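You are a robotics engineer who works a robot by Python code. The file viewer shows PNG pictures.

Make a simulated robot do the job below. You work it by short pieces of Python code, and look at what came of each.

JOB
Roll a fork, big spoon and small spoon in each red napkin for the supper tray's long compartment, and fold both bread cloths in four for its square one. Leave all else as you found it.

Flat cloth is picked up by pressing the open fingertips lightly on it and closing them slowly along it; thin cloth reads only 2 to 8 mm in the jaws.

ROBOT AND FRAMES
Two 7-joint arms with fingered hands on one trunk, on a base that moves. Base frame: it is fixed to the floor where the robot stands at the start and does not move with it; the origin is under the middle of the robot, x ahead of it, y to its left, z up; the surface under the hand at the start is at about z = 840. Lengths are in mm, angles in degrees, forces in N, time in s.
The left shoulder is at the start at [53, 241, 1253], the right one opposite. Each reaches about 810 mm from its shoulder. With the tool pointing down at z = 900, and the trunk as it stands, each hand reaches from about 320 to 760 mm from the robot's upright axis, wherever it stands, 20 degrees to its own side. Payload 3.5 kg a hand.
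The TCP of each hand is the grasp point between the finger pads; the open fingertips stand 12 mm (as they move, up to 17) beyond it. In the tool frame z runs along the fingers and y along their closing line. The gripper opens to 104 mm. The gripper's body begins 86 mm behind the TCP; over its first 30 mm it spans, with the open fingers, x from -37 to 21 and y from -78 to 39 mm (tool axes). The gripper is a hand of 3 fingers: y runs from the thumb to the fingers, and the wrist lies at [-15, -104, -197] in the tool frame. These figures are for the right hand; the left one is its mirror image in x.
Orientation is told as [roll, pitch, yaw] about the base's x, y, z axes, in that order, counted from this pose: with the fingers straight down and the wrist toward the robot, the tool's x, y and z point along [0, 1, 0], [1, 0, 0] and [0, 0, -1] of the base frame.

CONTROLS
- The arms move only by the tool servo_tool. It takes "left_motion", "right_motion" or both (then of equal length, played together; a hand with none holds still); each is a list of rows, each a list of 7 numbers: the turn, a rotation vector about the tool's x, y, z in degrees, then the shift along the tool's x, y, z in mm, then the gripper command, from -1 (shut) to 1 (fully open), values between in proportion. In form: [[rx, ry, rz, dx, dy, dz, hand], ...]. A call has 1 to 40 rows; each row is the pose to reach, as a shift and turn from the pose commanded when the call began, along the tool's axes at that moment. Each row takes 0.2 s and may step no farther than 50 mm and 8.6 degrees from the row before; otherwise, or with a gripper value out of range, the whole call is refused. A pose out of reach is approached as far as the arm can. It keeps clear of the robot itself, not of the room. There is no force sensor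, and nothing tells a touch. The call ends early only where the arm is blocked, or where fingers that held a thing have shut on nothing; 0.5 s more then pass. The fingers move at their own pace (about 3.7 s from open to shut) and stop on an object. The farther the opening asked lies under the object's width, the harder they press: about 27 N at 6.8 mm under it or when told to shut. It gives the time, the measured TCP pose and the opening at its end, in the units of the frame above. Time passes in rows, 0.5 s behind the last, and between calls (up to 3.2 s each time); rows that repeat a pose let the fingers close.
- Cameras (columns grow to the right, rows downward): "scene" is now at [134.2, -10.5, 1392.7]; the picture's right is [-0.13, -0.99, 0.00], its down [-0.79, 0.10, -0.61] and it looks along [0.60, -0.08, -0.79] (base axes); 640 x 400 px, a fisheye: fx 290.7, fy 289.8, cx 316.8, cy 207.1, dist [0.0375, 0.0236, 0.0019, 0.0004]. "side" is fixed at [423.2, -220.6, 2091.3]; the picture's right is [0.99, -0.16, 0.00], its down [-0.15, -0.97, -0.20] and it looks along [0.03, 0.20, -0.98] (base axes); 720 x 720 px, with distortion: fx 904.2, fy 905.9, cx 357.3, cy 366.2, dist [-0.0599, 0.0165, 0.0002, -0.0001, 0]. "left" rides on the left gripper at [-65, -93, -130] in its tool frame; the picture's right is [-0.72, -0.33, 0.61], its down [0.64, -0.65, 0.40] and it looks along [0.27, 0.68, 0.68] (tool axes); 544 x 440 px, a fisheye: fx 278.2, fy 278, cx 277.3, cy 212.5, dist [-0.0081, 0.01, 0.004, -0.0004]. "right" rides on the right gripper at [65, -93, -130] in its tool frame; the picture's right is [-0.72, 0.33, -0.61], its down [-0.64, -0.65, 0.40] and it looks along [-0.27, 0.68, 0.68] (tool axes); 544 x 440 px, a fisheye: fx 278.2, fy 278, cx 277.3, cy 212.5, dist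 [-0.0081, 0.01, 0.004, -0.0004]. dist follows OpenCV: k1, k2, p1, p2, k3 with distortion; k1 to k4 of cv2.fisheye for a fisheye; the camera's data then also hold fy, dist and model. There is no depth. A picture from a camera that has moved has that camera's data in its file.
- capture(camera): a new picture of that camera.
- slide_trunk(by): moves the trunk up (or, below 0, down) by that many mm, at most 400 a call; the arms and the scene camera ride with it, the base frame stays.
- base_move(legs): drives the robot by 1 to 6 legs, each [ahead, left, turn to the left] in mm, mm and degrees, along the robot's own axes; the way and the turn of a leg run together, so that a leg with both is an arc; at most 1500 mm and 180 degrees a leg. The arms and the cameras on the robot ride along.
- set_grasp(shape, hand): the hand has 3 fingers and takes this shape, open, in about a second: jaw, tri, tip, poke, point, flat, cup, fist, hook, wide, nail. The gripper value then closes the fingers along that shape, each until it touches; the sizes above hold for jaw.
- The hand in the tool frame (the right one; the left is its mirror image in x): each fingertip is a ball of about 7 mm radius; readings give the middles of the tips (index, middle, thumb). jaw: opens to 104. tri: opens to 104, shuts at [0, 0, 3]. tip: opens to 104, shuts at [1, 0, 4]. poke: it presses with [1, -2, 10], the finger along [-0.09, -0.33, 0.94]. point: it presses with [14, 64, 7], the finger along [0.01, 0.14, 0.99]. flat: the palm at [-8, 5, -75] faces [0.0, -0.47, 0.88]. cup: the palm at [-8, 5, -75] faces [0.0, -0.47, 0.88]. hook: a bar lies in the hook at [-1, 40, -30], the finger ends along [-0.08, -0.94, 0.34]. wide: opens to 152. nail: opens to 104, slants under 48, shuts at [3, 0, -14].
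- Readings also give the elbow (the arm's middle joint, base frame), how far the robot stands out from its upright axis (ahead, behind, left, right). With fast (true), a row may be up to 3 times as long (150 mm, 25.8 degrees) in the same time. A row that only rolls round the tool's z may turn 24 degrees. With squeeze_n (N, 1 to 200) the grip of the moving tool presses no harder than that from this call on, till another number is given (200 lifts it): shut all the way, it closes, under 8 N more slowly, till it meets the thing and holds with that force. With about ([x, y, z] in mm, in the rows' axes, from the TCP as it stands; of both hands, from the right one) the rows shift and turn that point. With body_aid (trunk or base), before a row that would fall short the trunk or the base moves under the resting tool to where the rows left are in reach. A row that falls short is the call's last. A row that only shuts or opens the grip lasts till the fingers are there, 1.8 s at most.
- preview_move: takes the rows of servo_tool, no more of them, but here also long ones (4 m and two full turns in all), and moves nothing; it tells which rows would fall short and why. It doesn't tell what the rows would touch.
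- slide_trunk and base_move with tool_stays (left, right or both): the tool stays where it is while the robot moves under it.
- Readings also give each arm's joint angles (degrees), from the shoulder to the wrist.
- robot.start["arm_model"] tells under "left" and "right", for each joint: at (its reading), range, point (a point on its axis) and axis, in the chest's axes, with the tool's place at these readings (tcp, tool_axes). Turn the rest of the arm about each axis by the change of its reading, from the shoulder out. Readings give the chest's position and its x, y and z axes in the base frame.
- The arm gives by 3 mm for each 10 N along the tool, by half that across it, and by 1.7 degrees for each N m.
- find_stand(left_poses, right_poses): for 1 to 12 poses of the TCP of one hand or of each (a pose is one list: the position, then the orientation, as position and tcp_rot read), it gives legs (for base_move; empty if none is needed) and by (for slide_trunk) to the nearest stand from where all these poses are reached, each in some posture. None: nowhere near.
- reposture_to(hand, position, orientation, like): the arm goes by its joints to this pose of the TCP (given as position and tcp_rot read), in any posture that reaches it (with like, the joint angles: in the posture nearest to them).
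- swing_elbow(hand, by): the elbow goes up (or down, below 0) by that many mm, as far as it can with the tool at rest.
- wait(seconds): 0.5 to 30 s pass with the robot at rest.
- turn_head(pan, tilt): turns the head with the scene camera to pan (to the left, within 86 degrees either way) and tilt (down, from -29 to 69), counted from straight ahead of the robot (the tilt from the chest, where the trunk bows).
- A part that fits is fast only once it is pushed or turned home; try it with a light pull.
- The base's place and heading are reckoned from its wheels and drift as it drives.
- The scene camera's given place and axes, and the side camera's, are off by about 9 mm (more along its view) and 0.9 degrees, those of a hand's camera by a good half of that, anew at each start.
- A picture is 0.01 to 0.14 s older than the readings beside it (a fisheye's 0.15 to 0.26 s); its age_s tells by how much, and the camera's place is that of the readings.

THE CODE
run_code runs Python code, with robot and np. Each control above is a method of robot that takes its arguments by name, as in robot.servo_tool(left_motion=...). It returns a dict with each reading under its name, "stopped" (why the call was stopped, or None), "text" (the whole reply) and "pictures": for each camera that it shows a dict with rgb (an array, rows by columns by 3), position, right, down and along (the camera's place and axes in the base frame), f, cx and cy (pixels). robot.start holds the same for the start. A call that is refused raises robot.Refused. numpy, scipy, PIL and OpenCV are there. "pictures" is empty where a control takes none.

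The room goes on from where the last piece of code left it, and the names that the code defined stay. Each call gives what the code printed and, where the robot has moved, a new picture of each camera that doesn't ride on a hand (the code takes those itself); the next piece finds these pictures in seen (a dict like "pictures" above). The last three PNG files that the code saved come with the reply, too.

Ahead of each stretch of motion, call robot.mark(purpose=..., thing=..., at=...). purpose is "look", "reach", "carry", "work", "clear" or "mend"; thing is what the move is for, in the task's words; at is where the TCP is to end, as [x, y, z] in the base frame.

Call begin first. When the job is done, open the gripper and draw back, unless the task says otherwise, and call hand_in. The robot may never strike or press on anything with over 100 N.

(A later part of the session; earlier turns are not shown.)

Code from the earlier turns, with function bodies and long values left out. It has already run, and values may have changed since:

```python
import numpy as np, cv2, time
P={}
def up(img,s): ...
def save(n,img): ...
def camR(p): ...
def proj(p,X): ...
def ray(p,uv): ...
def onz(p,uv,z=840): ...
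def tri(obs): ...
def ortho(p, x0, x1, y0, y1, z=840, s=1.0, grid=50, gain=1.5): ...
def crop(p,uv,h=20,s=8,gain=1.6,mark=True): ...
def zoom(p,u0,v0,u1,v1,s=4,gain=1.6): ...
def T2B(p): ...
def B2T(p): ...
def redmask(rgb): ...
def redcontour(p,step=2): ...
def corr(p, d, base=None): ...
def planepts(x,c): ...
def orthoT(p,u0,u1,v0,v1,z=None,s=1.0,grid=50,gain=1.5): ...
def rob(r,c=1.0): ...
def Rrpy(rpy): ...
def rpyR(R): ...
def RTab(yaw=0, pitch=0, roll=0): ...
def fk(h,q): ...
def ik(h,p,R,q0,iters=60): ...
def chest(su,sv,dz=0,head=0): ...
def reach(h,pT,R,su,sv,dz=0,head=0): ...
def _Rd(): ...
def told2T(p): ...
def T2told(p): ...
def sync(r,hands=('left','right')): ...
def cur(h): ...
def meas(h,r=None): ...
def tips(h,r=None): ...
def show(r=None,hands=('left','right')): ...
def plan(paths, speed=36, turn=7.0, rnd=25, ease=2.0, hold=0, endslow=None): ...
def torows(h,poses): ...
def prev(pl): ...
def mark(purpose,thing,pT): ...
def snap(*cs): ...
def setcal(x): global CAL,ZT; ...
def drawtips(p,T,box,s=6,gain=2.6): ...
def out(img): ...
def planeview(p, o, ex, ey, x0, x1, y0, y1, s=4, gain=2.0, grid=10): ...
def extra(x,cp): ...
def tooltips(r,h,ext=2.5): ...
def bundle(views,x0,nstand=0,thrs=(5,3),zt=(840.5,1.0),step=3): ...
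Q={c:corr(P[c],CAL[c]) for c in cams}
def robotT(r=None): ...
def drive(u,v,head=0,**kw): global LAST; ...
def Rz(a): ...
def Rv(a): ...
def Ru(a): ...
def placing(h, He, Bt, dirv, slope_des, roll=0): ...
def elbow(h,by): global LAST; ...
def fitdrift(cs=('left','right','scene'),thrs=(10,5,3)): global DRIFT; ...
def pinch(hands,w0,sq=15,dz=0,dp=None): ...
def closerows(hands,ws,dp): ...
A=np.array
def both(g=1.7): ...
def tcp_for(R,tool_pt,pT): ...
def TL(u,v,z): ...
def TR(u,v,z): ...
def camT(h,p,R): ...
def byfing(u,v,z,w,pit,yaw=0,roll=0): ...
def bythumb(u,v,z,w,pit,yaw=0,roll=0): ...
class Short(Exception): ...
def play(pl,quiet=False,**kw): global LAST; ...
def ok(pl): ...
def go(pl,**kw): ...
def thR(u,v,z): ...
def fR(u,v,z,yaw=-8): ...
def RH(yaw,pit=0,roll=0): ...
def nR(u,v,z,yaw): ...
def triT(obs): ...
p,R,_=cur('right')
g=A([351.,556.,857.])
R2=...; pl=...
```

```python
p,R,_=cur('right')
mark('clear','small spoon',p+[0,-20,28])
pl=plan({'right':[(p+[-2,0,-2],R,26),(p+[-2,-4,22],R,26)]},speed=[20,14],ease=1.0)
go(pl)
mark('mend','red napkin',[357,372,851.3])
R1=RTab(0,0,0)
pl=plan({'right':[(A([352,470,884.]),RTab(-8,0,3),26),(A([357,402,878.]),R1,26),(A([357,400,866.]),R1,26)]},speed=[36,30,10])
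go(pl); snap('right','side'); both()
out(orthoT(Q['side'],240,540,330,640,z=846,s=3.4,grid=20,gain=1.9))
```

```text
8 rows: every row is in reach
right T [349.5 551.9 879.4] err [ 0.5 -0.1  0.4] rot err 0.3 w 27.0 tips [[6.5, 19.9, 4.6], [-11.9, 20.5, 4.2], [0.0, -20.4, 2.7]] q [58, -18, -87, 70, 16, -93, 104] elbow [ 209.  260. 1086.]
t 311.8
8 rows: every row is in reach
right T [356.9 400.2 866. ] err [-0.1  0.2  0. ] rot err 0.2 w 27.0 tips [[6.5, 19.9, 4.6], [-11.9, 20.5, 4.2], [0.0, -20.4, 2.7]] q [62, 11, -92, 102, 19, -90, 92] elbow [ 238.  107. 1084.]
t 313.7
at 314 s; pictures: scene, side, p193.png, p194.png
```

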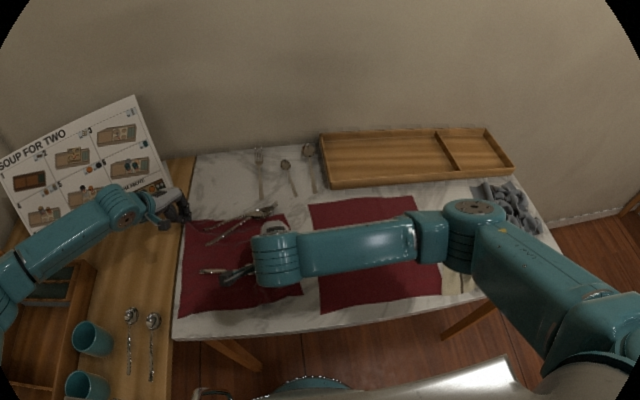

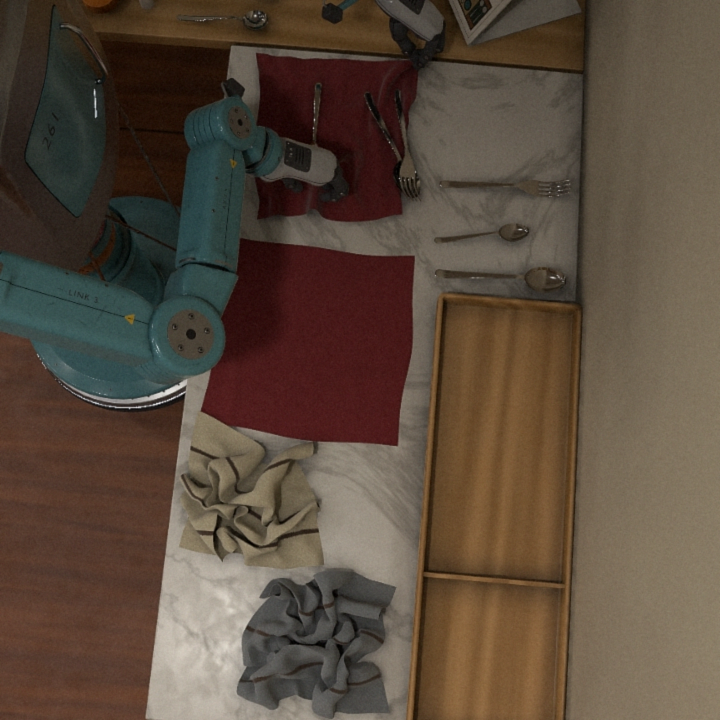

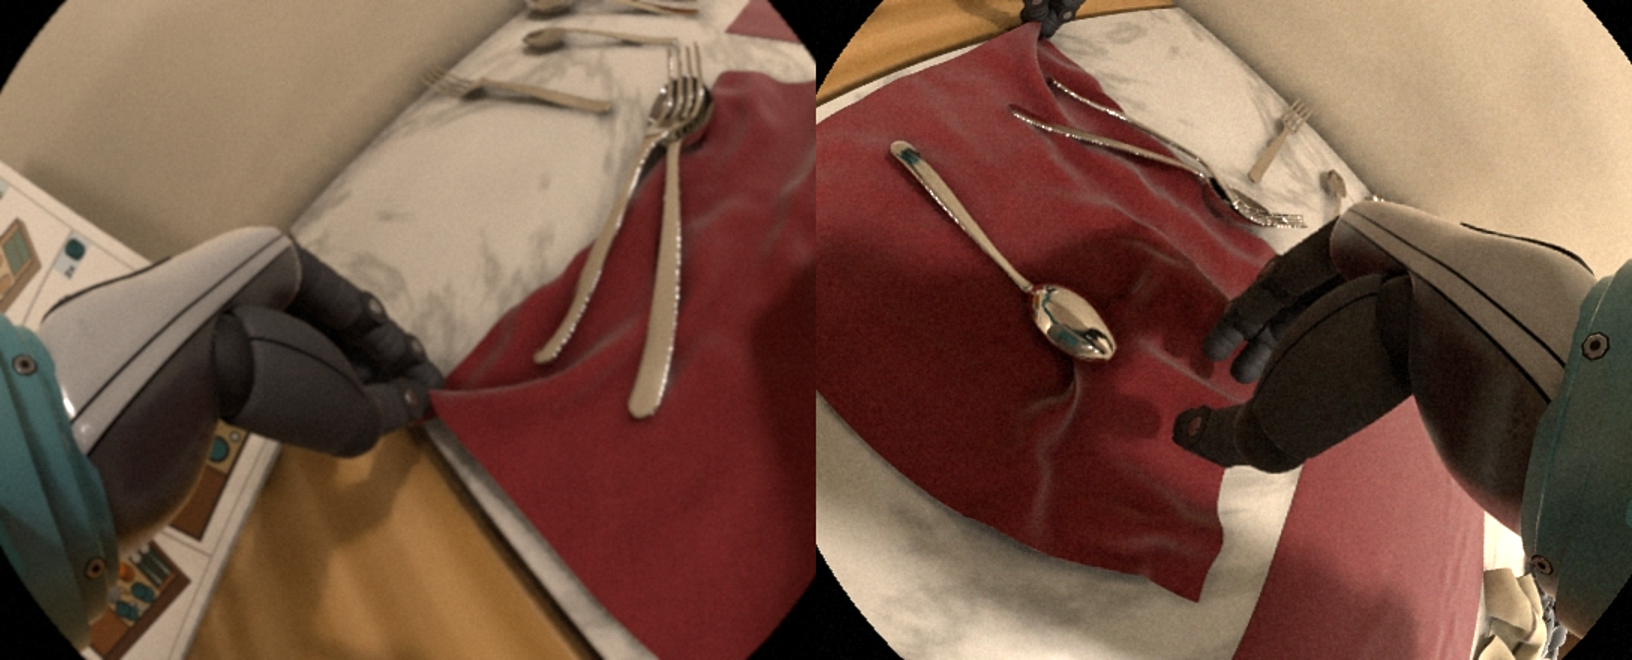

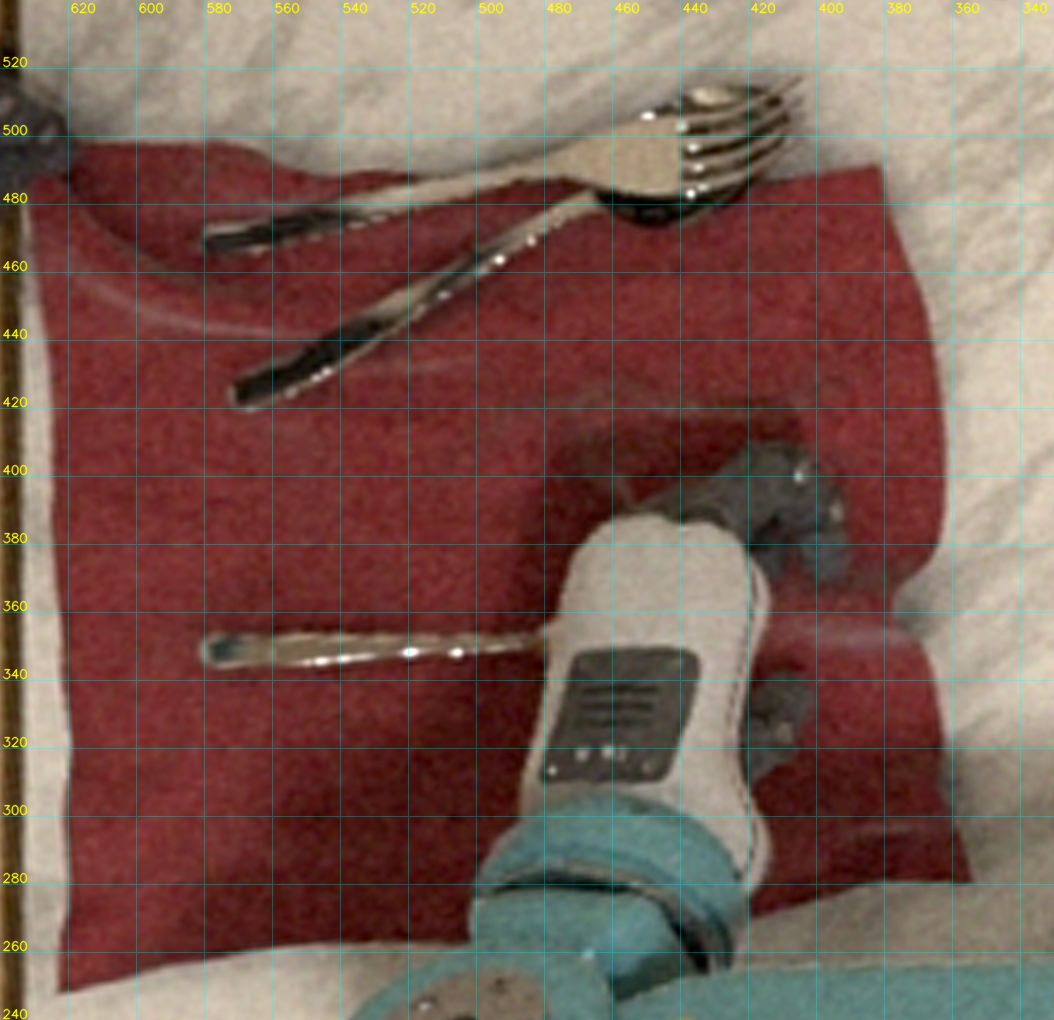

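```python
R1=RTab(0,0,0)
pl=plan({'right':[(A([357,398,851.8]),R1,27),(A([357,379,851.6]),R1,36),(A([358,377,862.]),R1,38)]},speed=[7,5,10],ease=0.6)
go(pl)
def nP(u,v,z,yaw,pit=8,w=60):
    R=RH(yaw,pit); return (tcp_for(R,(-2.5,7+w/2,4),(u,v,z)),R,w)
mark('mend','fork and big spoon',nP(504,487,853.5,-11)[0])
pl=plan({'right':[(A([385,400,890.]),RH(-3,3),48),nP(505,487,882,-11),nP(505,487,853.5,-11)]},speed=[30,36,12])
go(pl); snap('right','side','left'); both()
out(orthoT(Q['side'],240,540,330,640,z=846,s=3.4,grid=20,gain=1.9)); print(tips('right').round(1))
```

```text
8 rows: every row is in reach
right T [357.8 377.1 861.6] err [-0.2  0.1 -0.4] rot err 0.1 w 38.8 tips [[5.9, 26.7, 3.7], [-11.0, 26.1, 4.1], [0.4, -27.8, 2.7]] q [62, 16, -93, 105, 19, -89, 92] elbow [ 235.   84. 1087.]
t 315.6
10 rows: every row is in reach
right T [470.  496.5 862.4] err [-0.1  0.2 -0.2] rot err 0.4 w 58.9 tips [[5.7, 37.5, 4.0], [-11.2, 36.6, 4.7], [0.4, -37.8, 3.2]] q [69, -22, -84, 35, 34, -71, 77] elbow [ 230.  278. 1136.]
t 318.0
[[507.  495.3 853.3]
 [502.9 478.9 852.8]
 [432.8 503.9 864.4]]
at 318 s; pictures: scene, side, p195.png, p196.png
```

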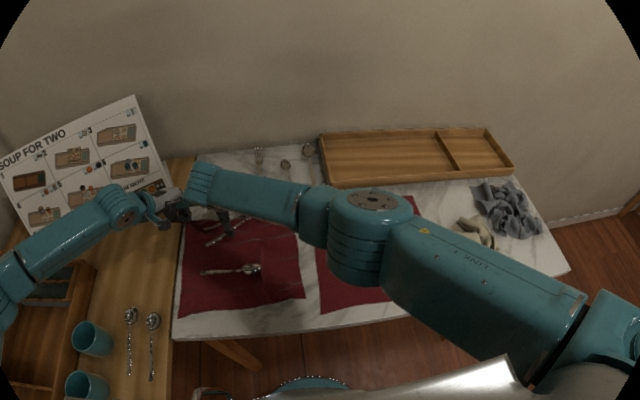

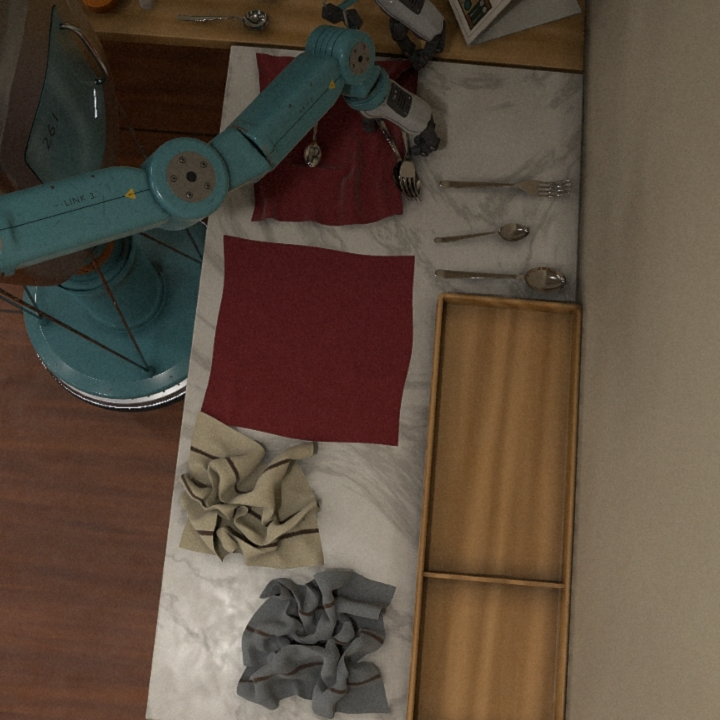

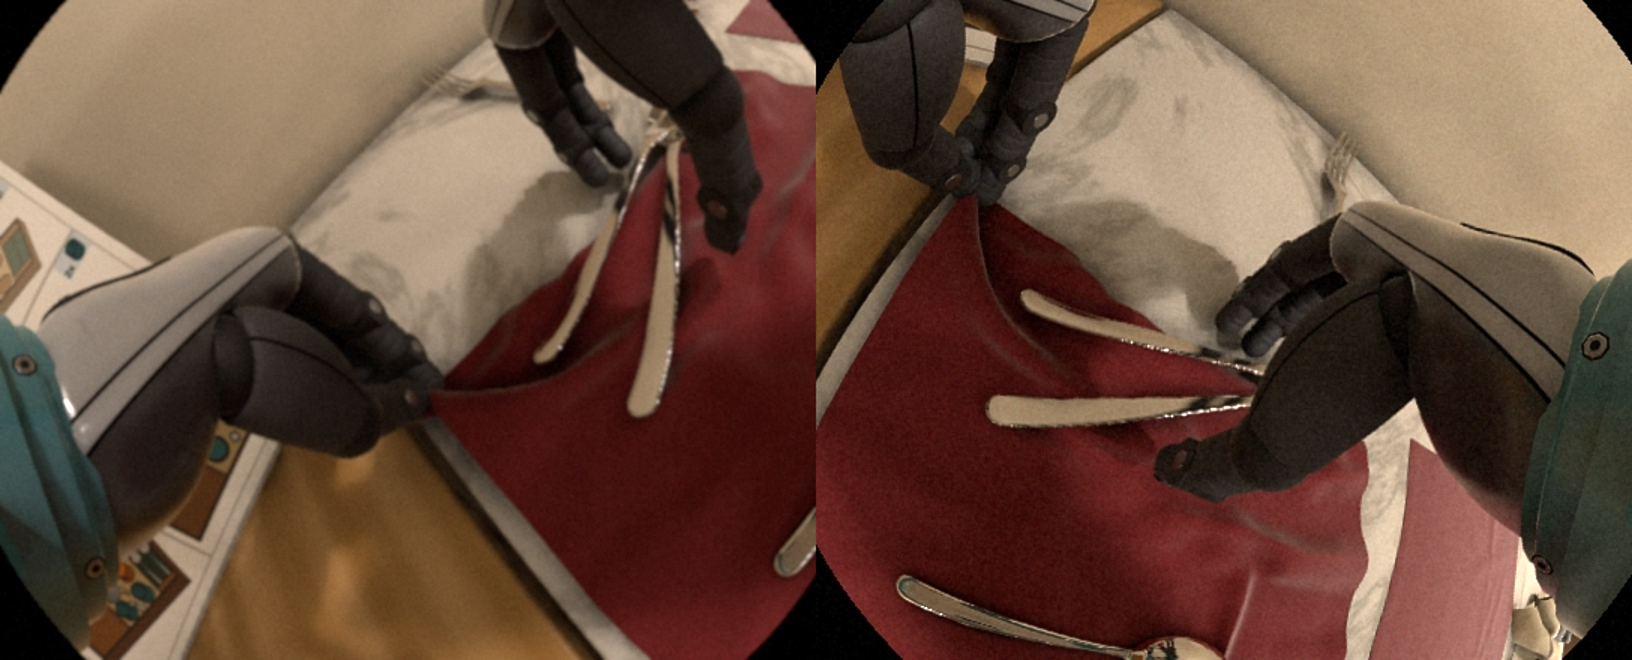

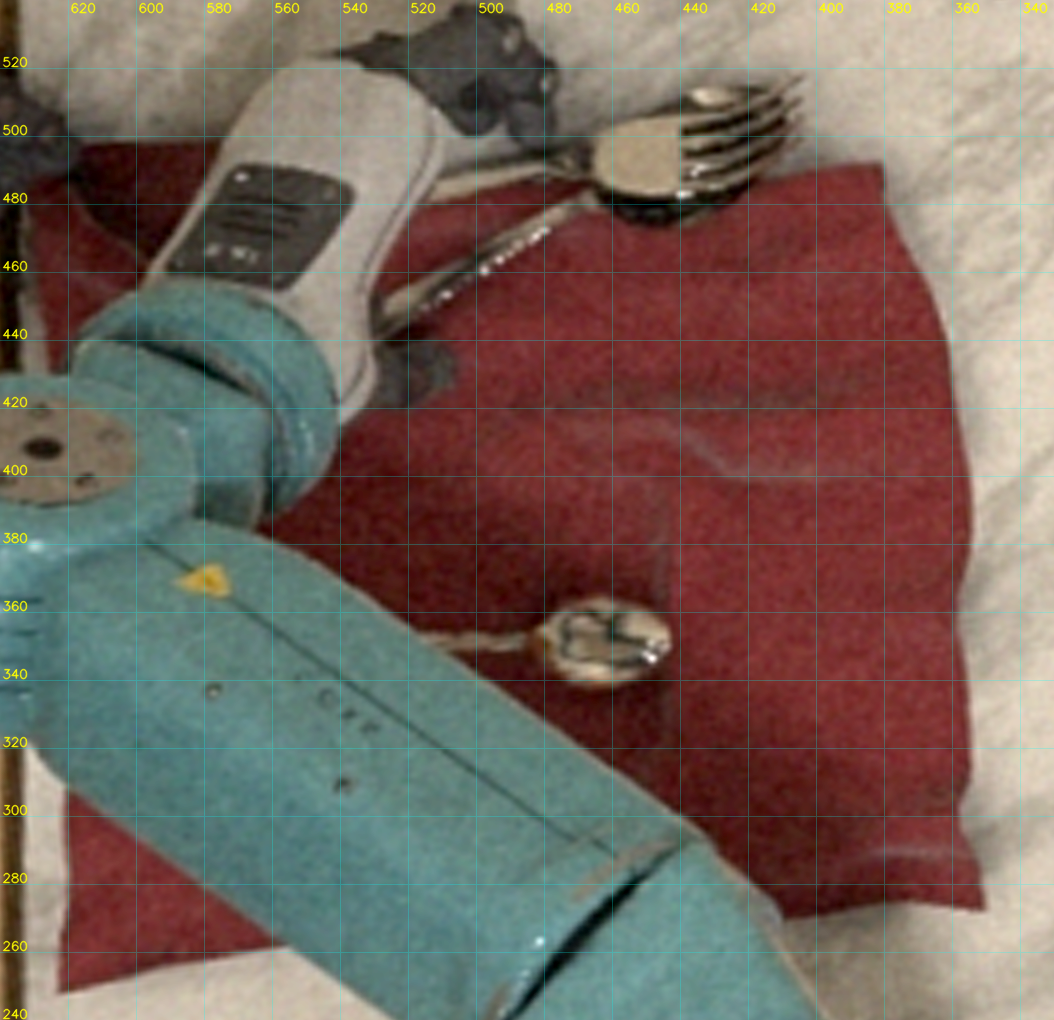

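```python
mark('mend','fork and big spoon',nP(470,486,854,-8)[0])
pl=plan({'right':[nP(470,486,854,-8)]},speed=7,ease=1.0)
go(pl); snap('right','side','left'); both()
out(orthoT(Q['side'],340,540,330,640,z=846,s=3.4,grid=20,gain=1.9)); print(tips('right').round(1))
```

```text
7 rows: every row is in reach
right T [434.8 493.3 863. ] err [ 0.2 -0.2 -0.1] rot err 0.2 w 58.9 tips [[5.7, 37.5, 4.0], [-11.2, 36.6, 4.7], [0.4, -37.8, 3.2]] q [67, -14, -85, 55, 31, -79, 82] elbow [ 239.  239. 1117.]
t 319.9
[[471.9 493.7 853.9]
 [468.5 477.1 853.3]
 [397.4 499.1 865. ]]
at 320 s; pictures: scene, side, p197.png, p198.png
```

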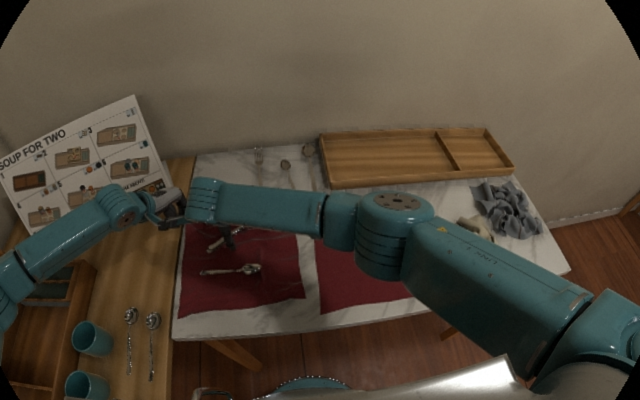

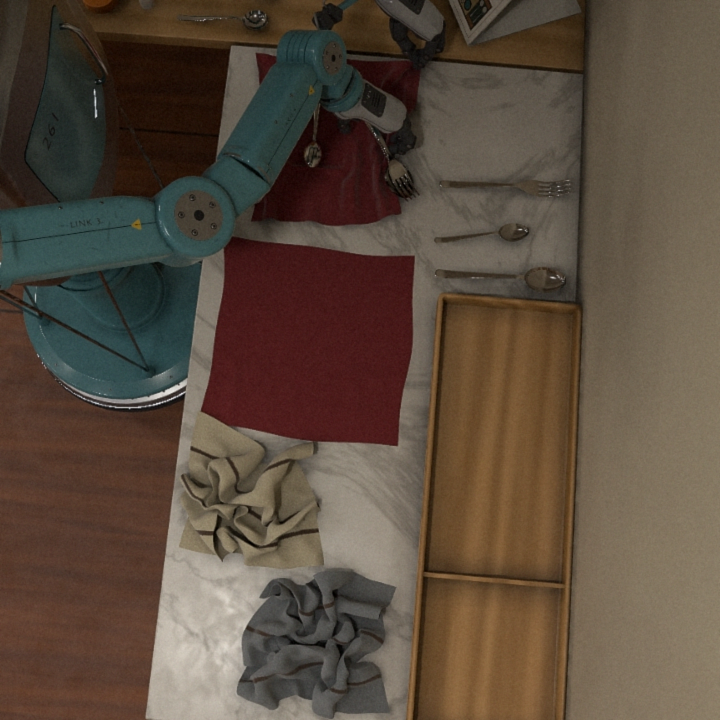

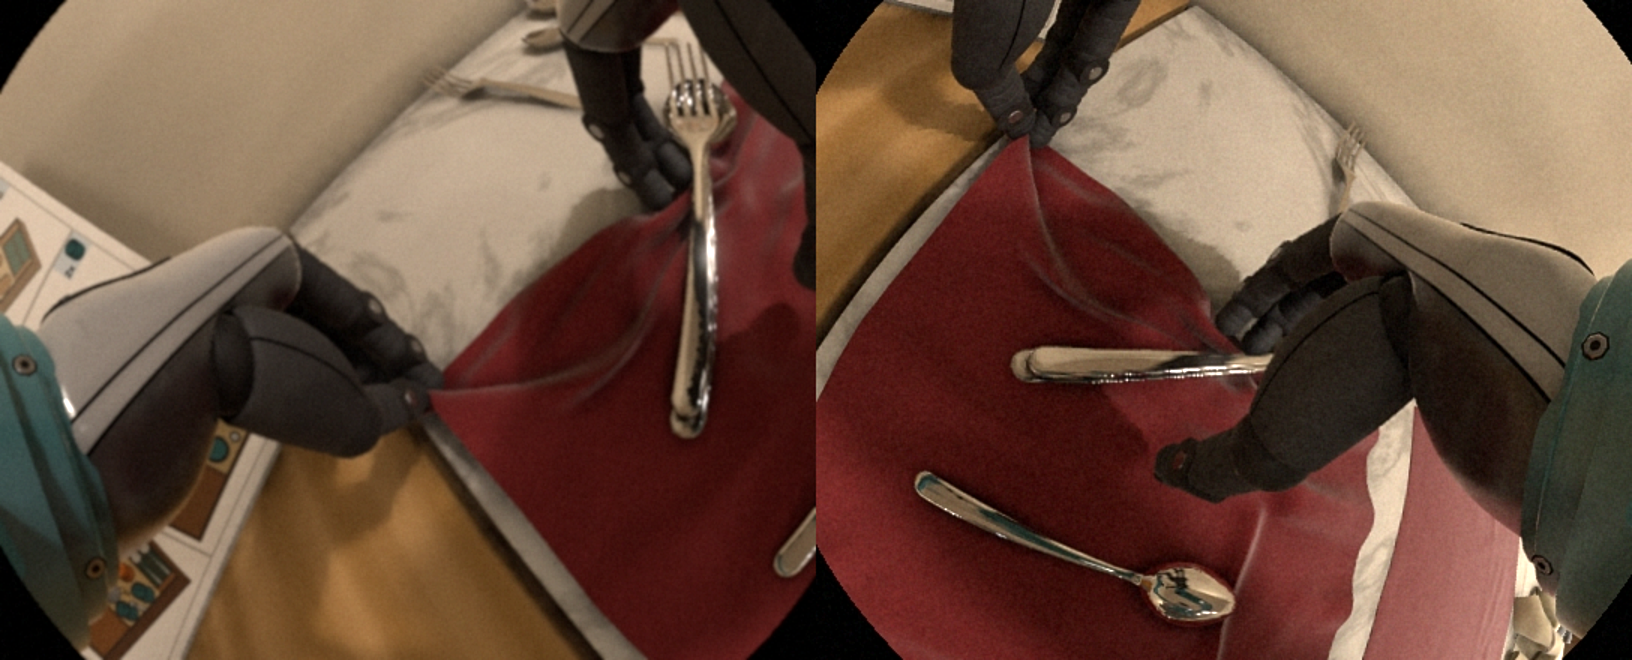

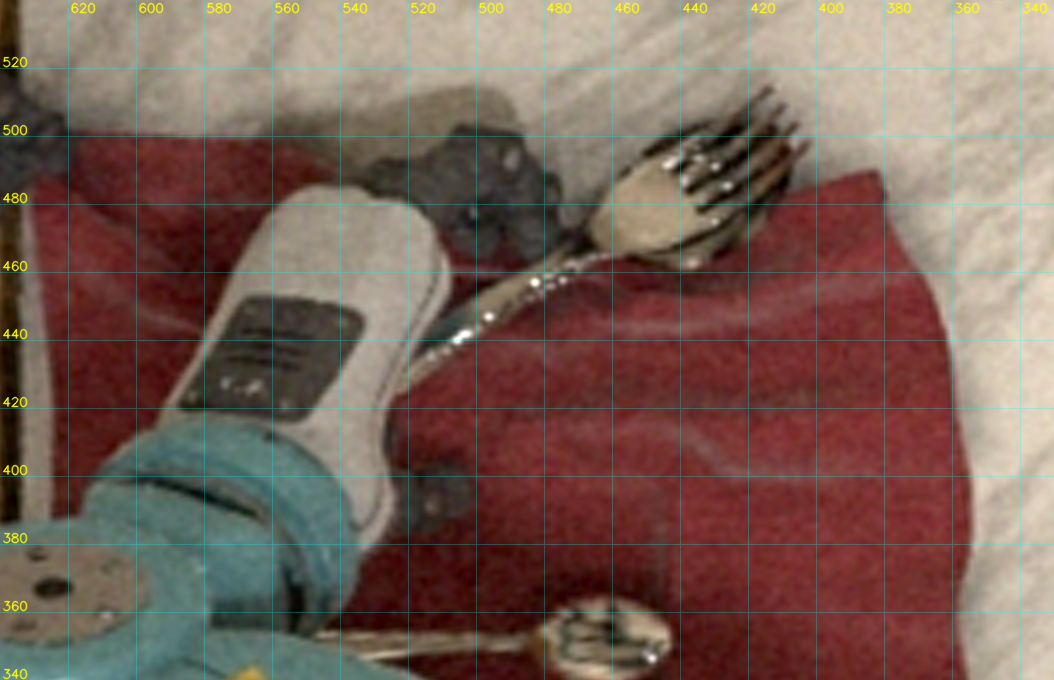

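```python
pR,RR,_=cur('right'); pL,RL_,_=cur('left')
Rn=RTab(-33,0,0)
mark('mend','fork and big spoon',[458,478,884])
pl=plan({'right':[(pR+[6,0,4],RR,58),(pR+[6,-6,40],RR,56),(A([350,370,915.]),RTab(4,0,3),54),(A([300,315,905.]),RTab(10,0,5),54)],
         'left':[(pL+[0,0,0],RL_,16),(pL+[0,4,22],RL_,26),(A([475,575,900.]),RTab(-22,0,-3),24),(A([458,479,884.]),Rn,22)]},speed=[20,20,40,36])
go(pl); snap('right','side','left'); both()
out(orthoT(Q['side'],340,540,330,640,z=853,s=3.4,grid=20,gain=1.9)); out(orthoT(Q['left'],340,540,330,640,z=853,s=3.4,grid=20,gain=1.9))
```

```text
14 rows: every row is in reach
right T [299.8 314.8 905.1] err [-0.2 -0.2  0.1] rot err 0.3 w 54.2 tips [[6.3, 33.8, 3.5], [-11.0, 35.3, 3.6], [0.2, -35.3, 2.6]] q [64, 36, -94, 132, 18, -84, 90] elbow [ 208.  -15. 1113.]
left T [457.4 477.7 884.8] err [-0.6 -1.3  0.8] rot err 0.2 w 22.0 tips [[-5.3, 18.3, 4.3], [11.2, 18.7, 4.1], [0.2, -19.2, 2.7]] q [65, 36, -80, 96, 45, -51, 35] elbow [ 216.  772. 1123.]
t 323.3
at 323 s; pictures: scene, side, p199.png, p200.png, p201.png
```

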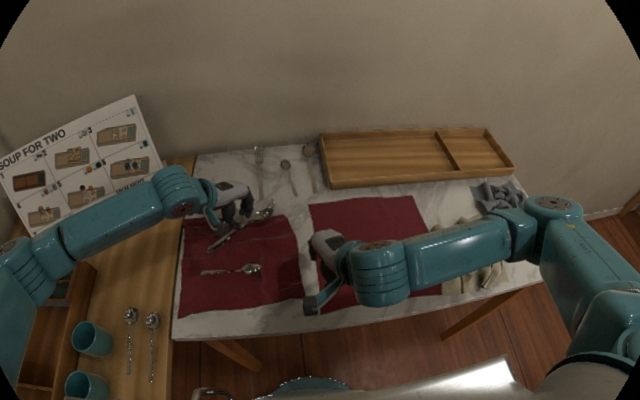

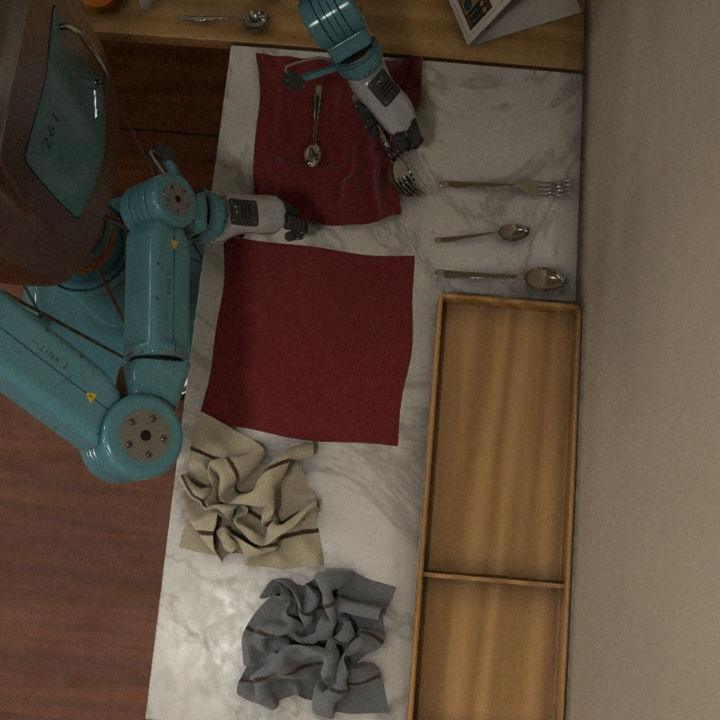

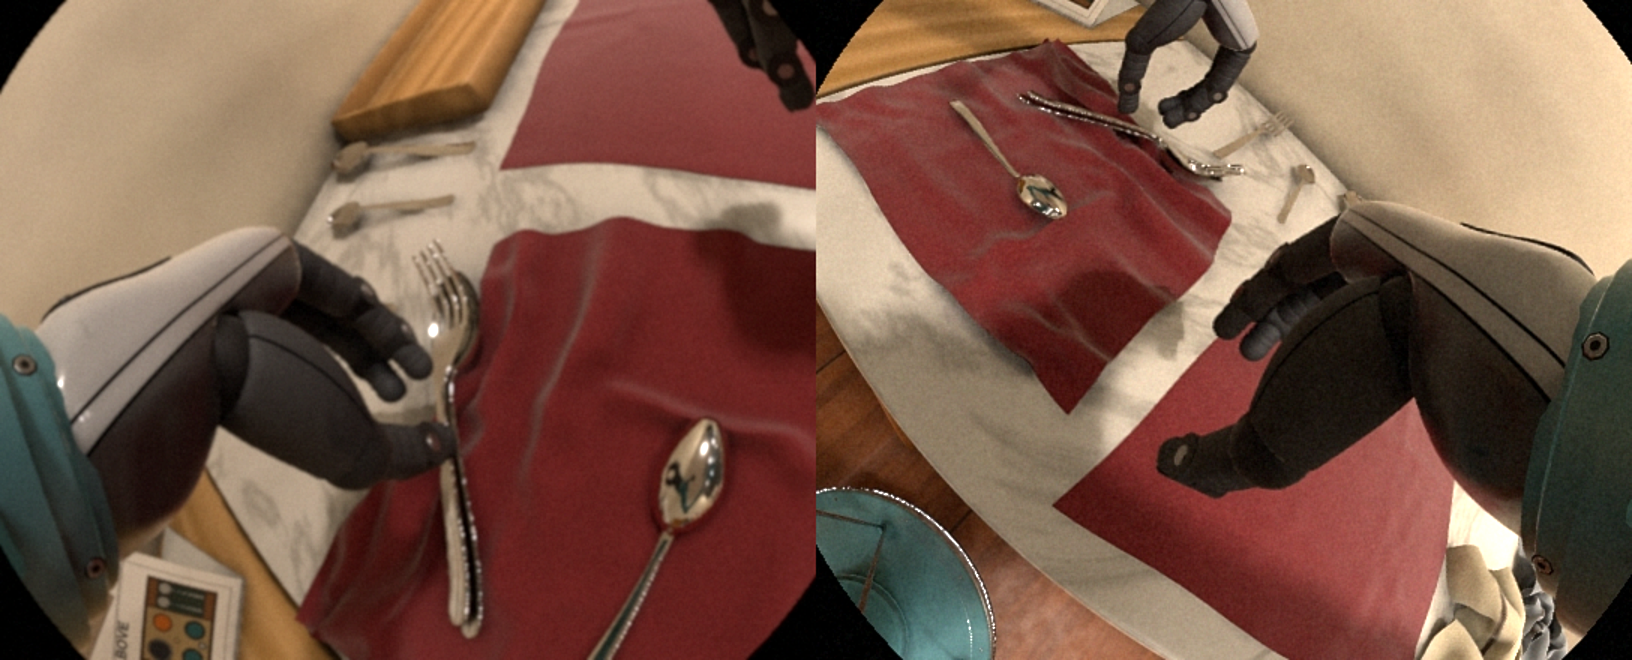

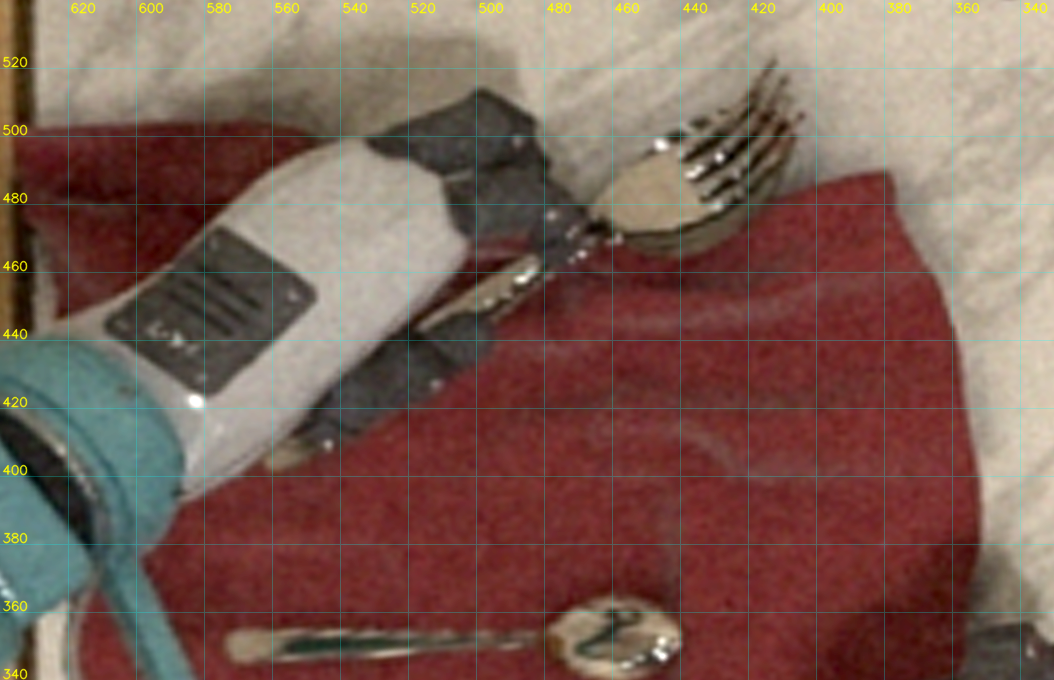

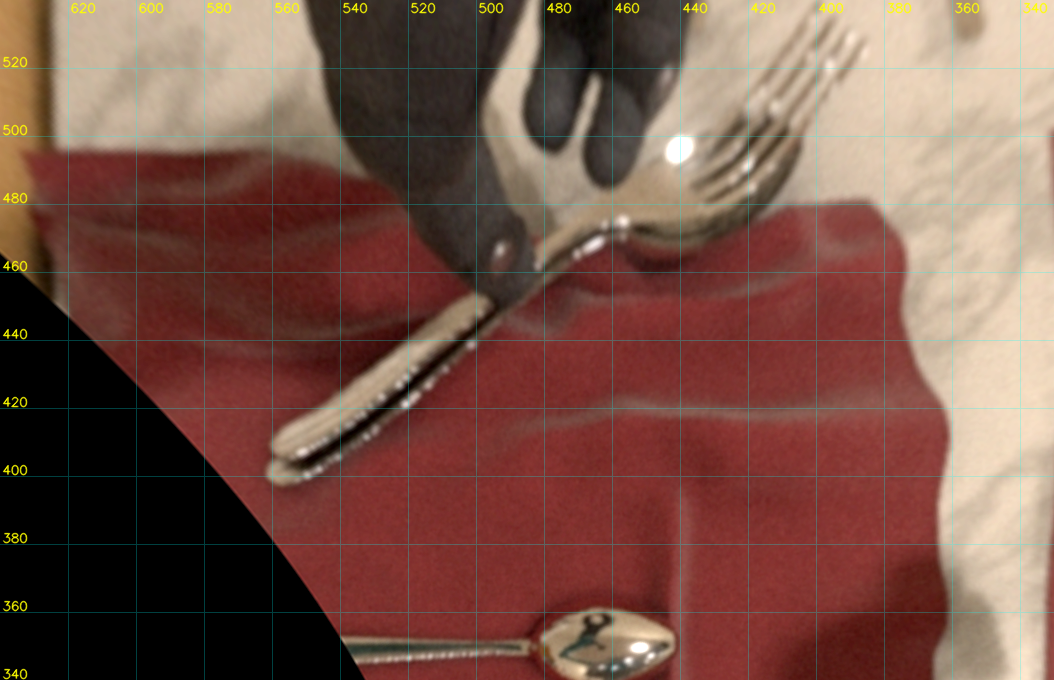

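```python
out(zoom(P['right'],125,50,295,140,7,1.8)); out(zoom(P['left'],250,150,350,330,6,1.8))
for c in ('left','right','side'): print(c,B2T(Q[c]['position']).round(1))
out(np.concatenate([orthoT(Q[c],430,510,420,520,z=855,s=5,grid=10,gain=1.8) for c in ('side','left','right')],1))
```

```text
left [ 341.1  471.3 1013.5]
right [ 194.1  345.8 1036.6]
side [ 461.9 -111.2 2097.2]
at 323 s; pictures: p202.png, p203.png, p204.png
```

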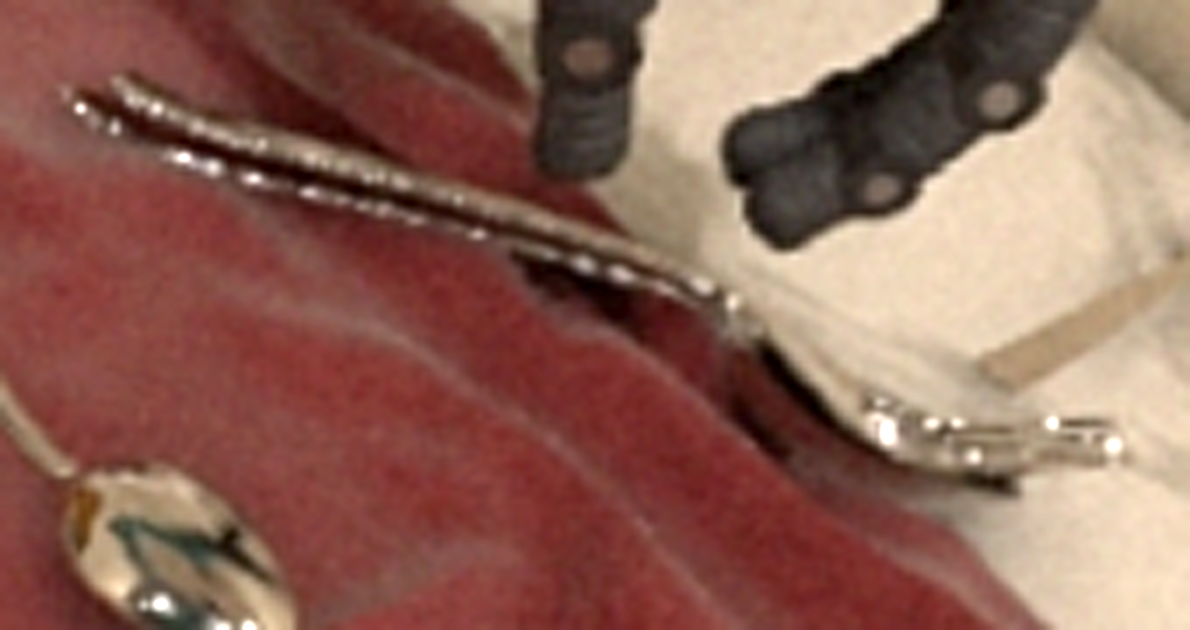

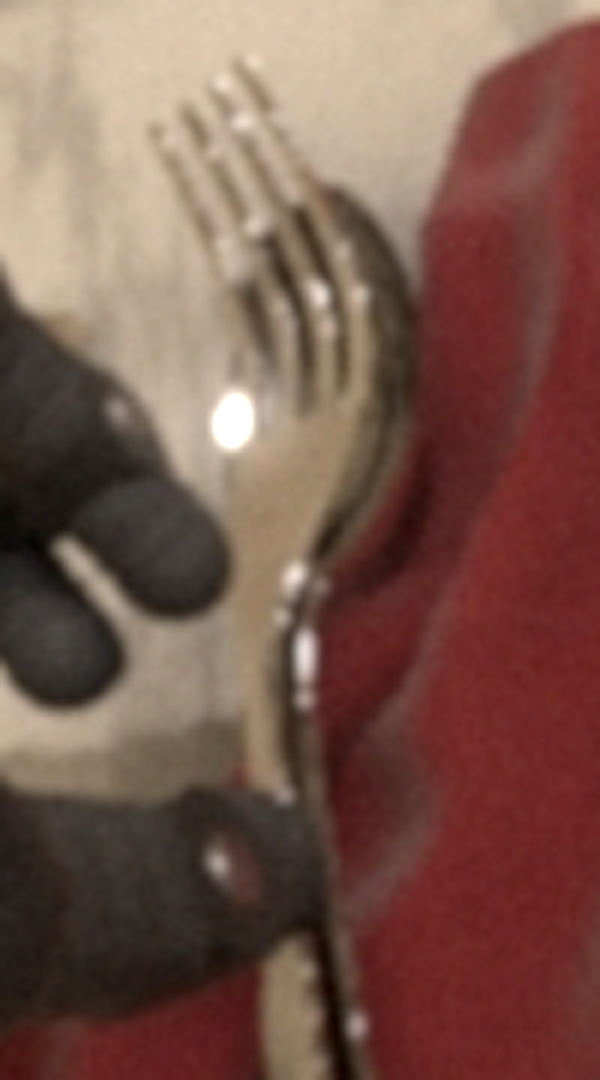

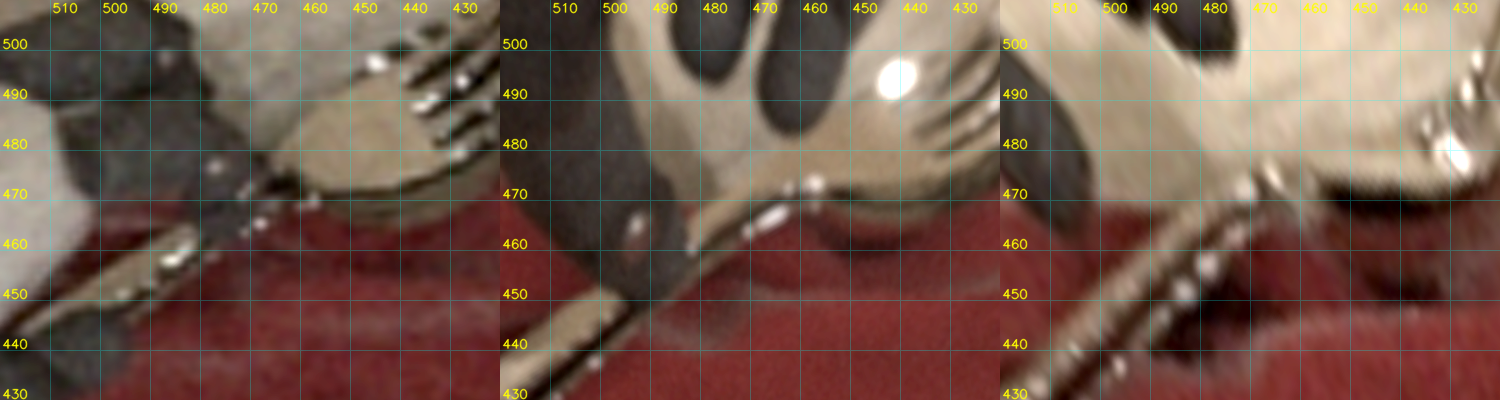

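```python
Rn=RTab(-35,0,0); g=A([463.3,480.8,856.9])
mark('mend','fork and big spoon',g)
pl=plan({'left':[(g+[0,0,14],Rn,17),(g,Rn,17)]},speed=[12,6],ease=1.0)
go(pl); snap('left','right'); print(tips('left').round(1))
out(zoom(P['left'],220,170,380,340,5,1.8)); out(zoom(P['right'],125,50,295,140,7,1.8))
```

```text
5 rows: every row is in reach
left T [464.4 478.6 866.9] err [ 1.1 -2.2 10. ] rot err 1.0 w 16.7 tips [[-5.1, 6.6, 0.8], [10.8, 16.2, 4.4], [-0.2, -17.1, 2.8]] q [64, 35, -81, 91, 46, -47, 30] elbow [ 215.  768. 1117.]
t 324.8
[[466.9 470.6 866.2]
 [484.  478.1 862.8]
 [450.4 488.2 863.8]]
at 325 s; pictures: scene, side, p205.png, p206.png
```

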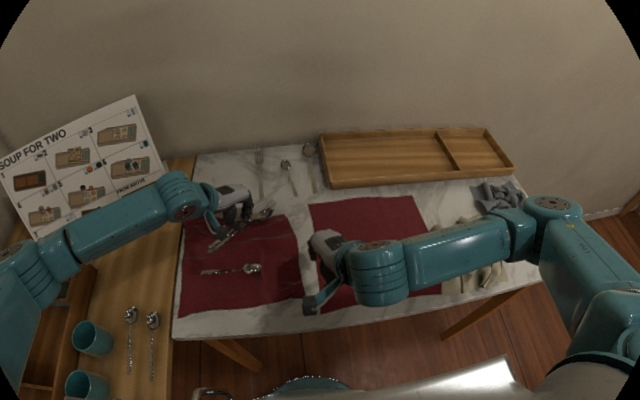

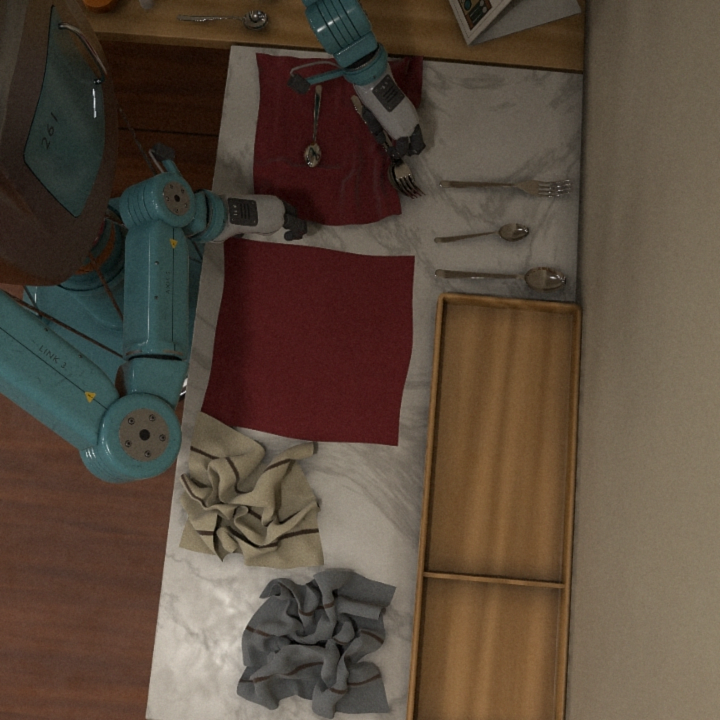

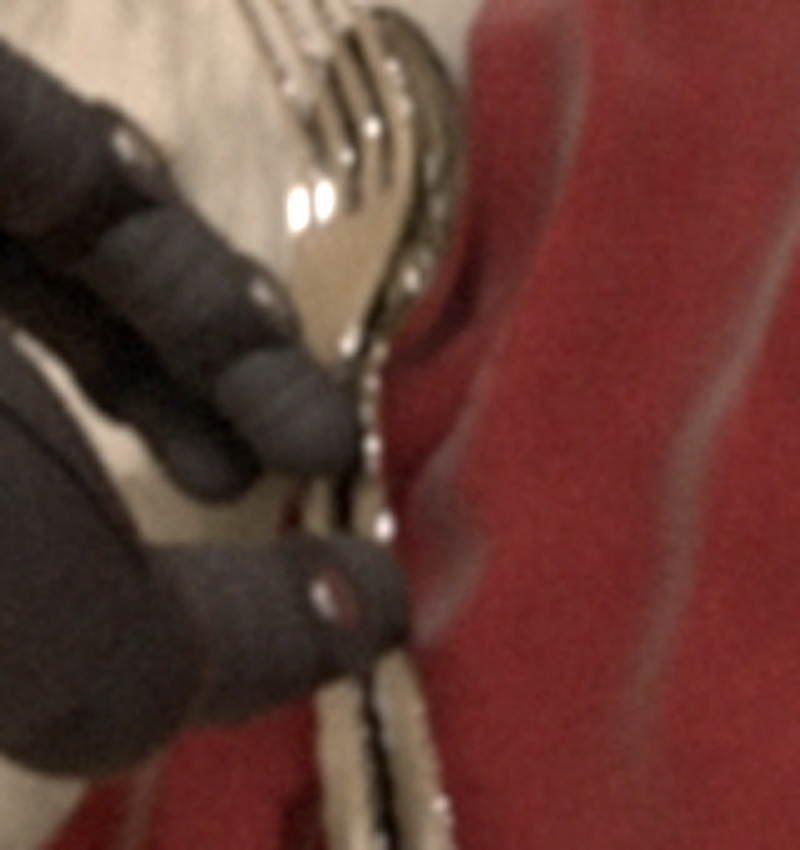

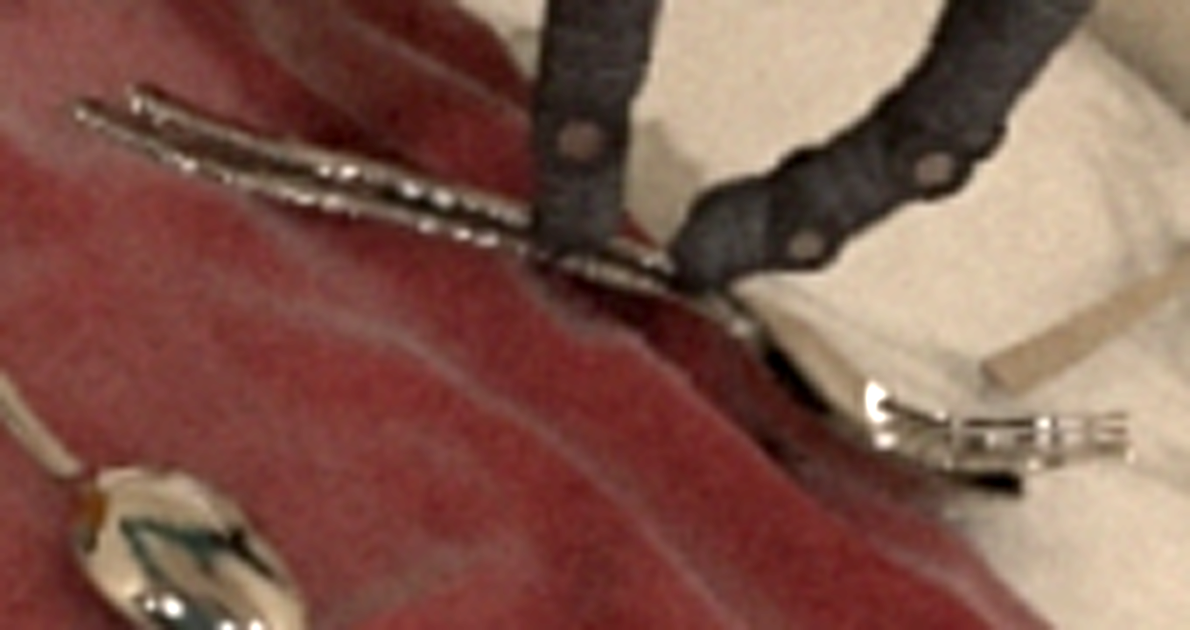

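```python
Rn=RTab(35,0,0); g=A([463.3,480.8,856.9])
mark('mend','fork and big spoon',g+[0,0,22])
p,R,_=cur('left')
pl=plan({'left':[(A([463,481,882.]),R,18),(A([463,481,884.]),RTab(0,0,0),19),(g+[0,0,22],Rn,20)]},speed=[14,20,20],turn=8,ease=1.0)
go(pl); snap('left','right','side'); print(tips('left').round(1)); both()
for c in ('left','right','side'): print(c,B2T(Q[c]['position']).round(1))
out(np.concatenate([orthoT(Q[c],390,530,400,580,z=855,s=3,grid=10,gain=1.8) for c in ('side','left','right')],1))
```

```text
12 rows: every row is in reach
left T [463.1 480.2 879.5] err [-0.2 -0.6  0.6] rot err 0.6 w 19.8 tips [[-5.5, 16.9, 3.8], [10.8, 17.2, 4.0], [0.6, -17.6, 3.5]] q [57, 16, -72, 88, 16, -99, 96] elbow [ 228.  676. 1075.]
t 327.9
[[480.1 485.4 875.8]
 [471.  498.9 875.5]
 [448.4 470.6 875.9]]
left [ 425.1  372.  1008.6]
right [ 194.4  346.  1036.7]
side [ 461.9 -111.2 2097.2]
at 328 s; pictures: scene, side, p207.png, p208.png
```

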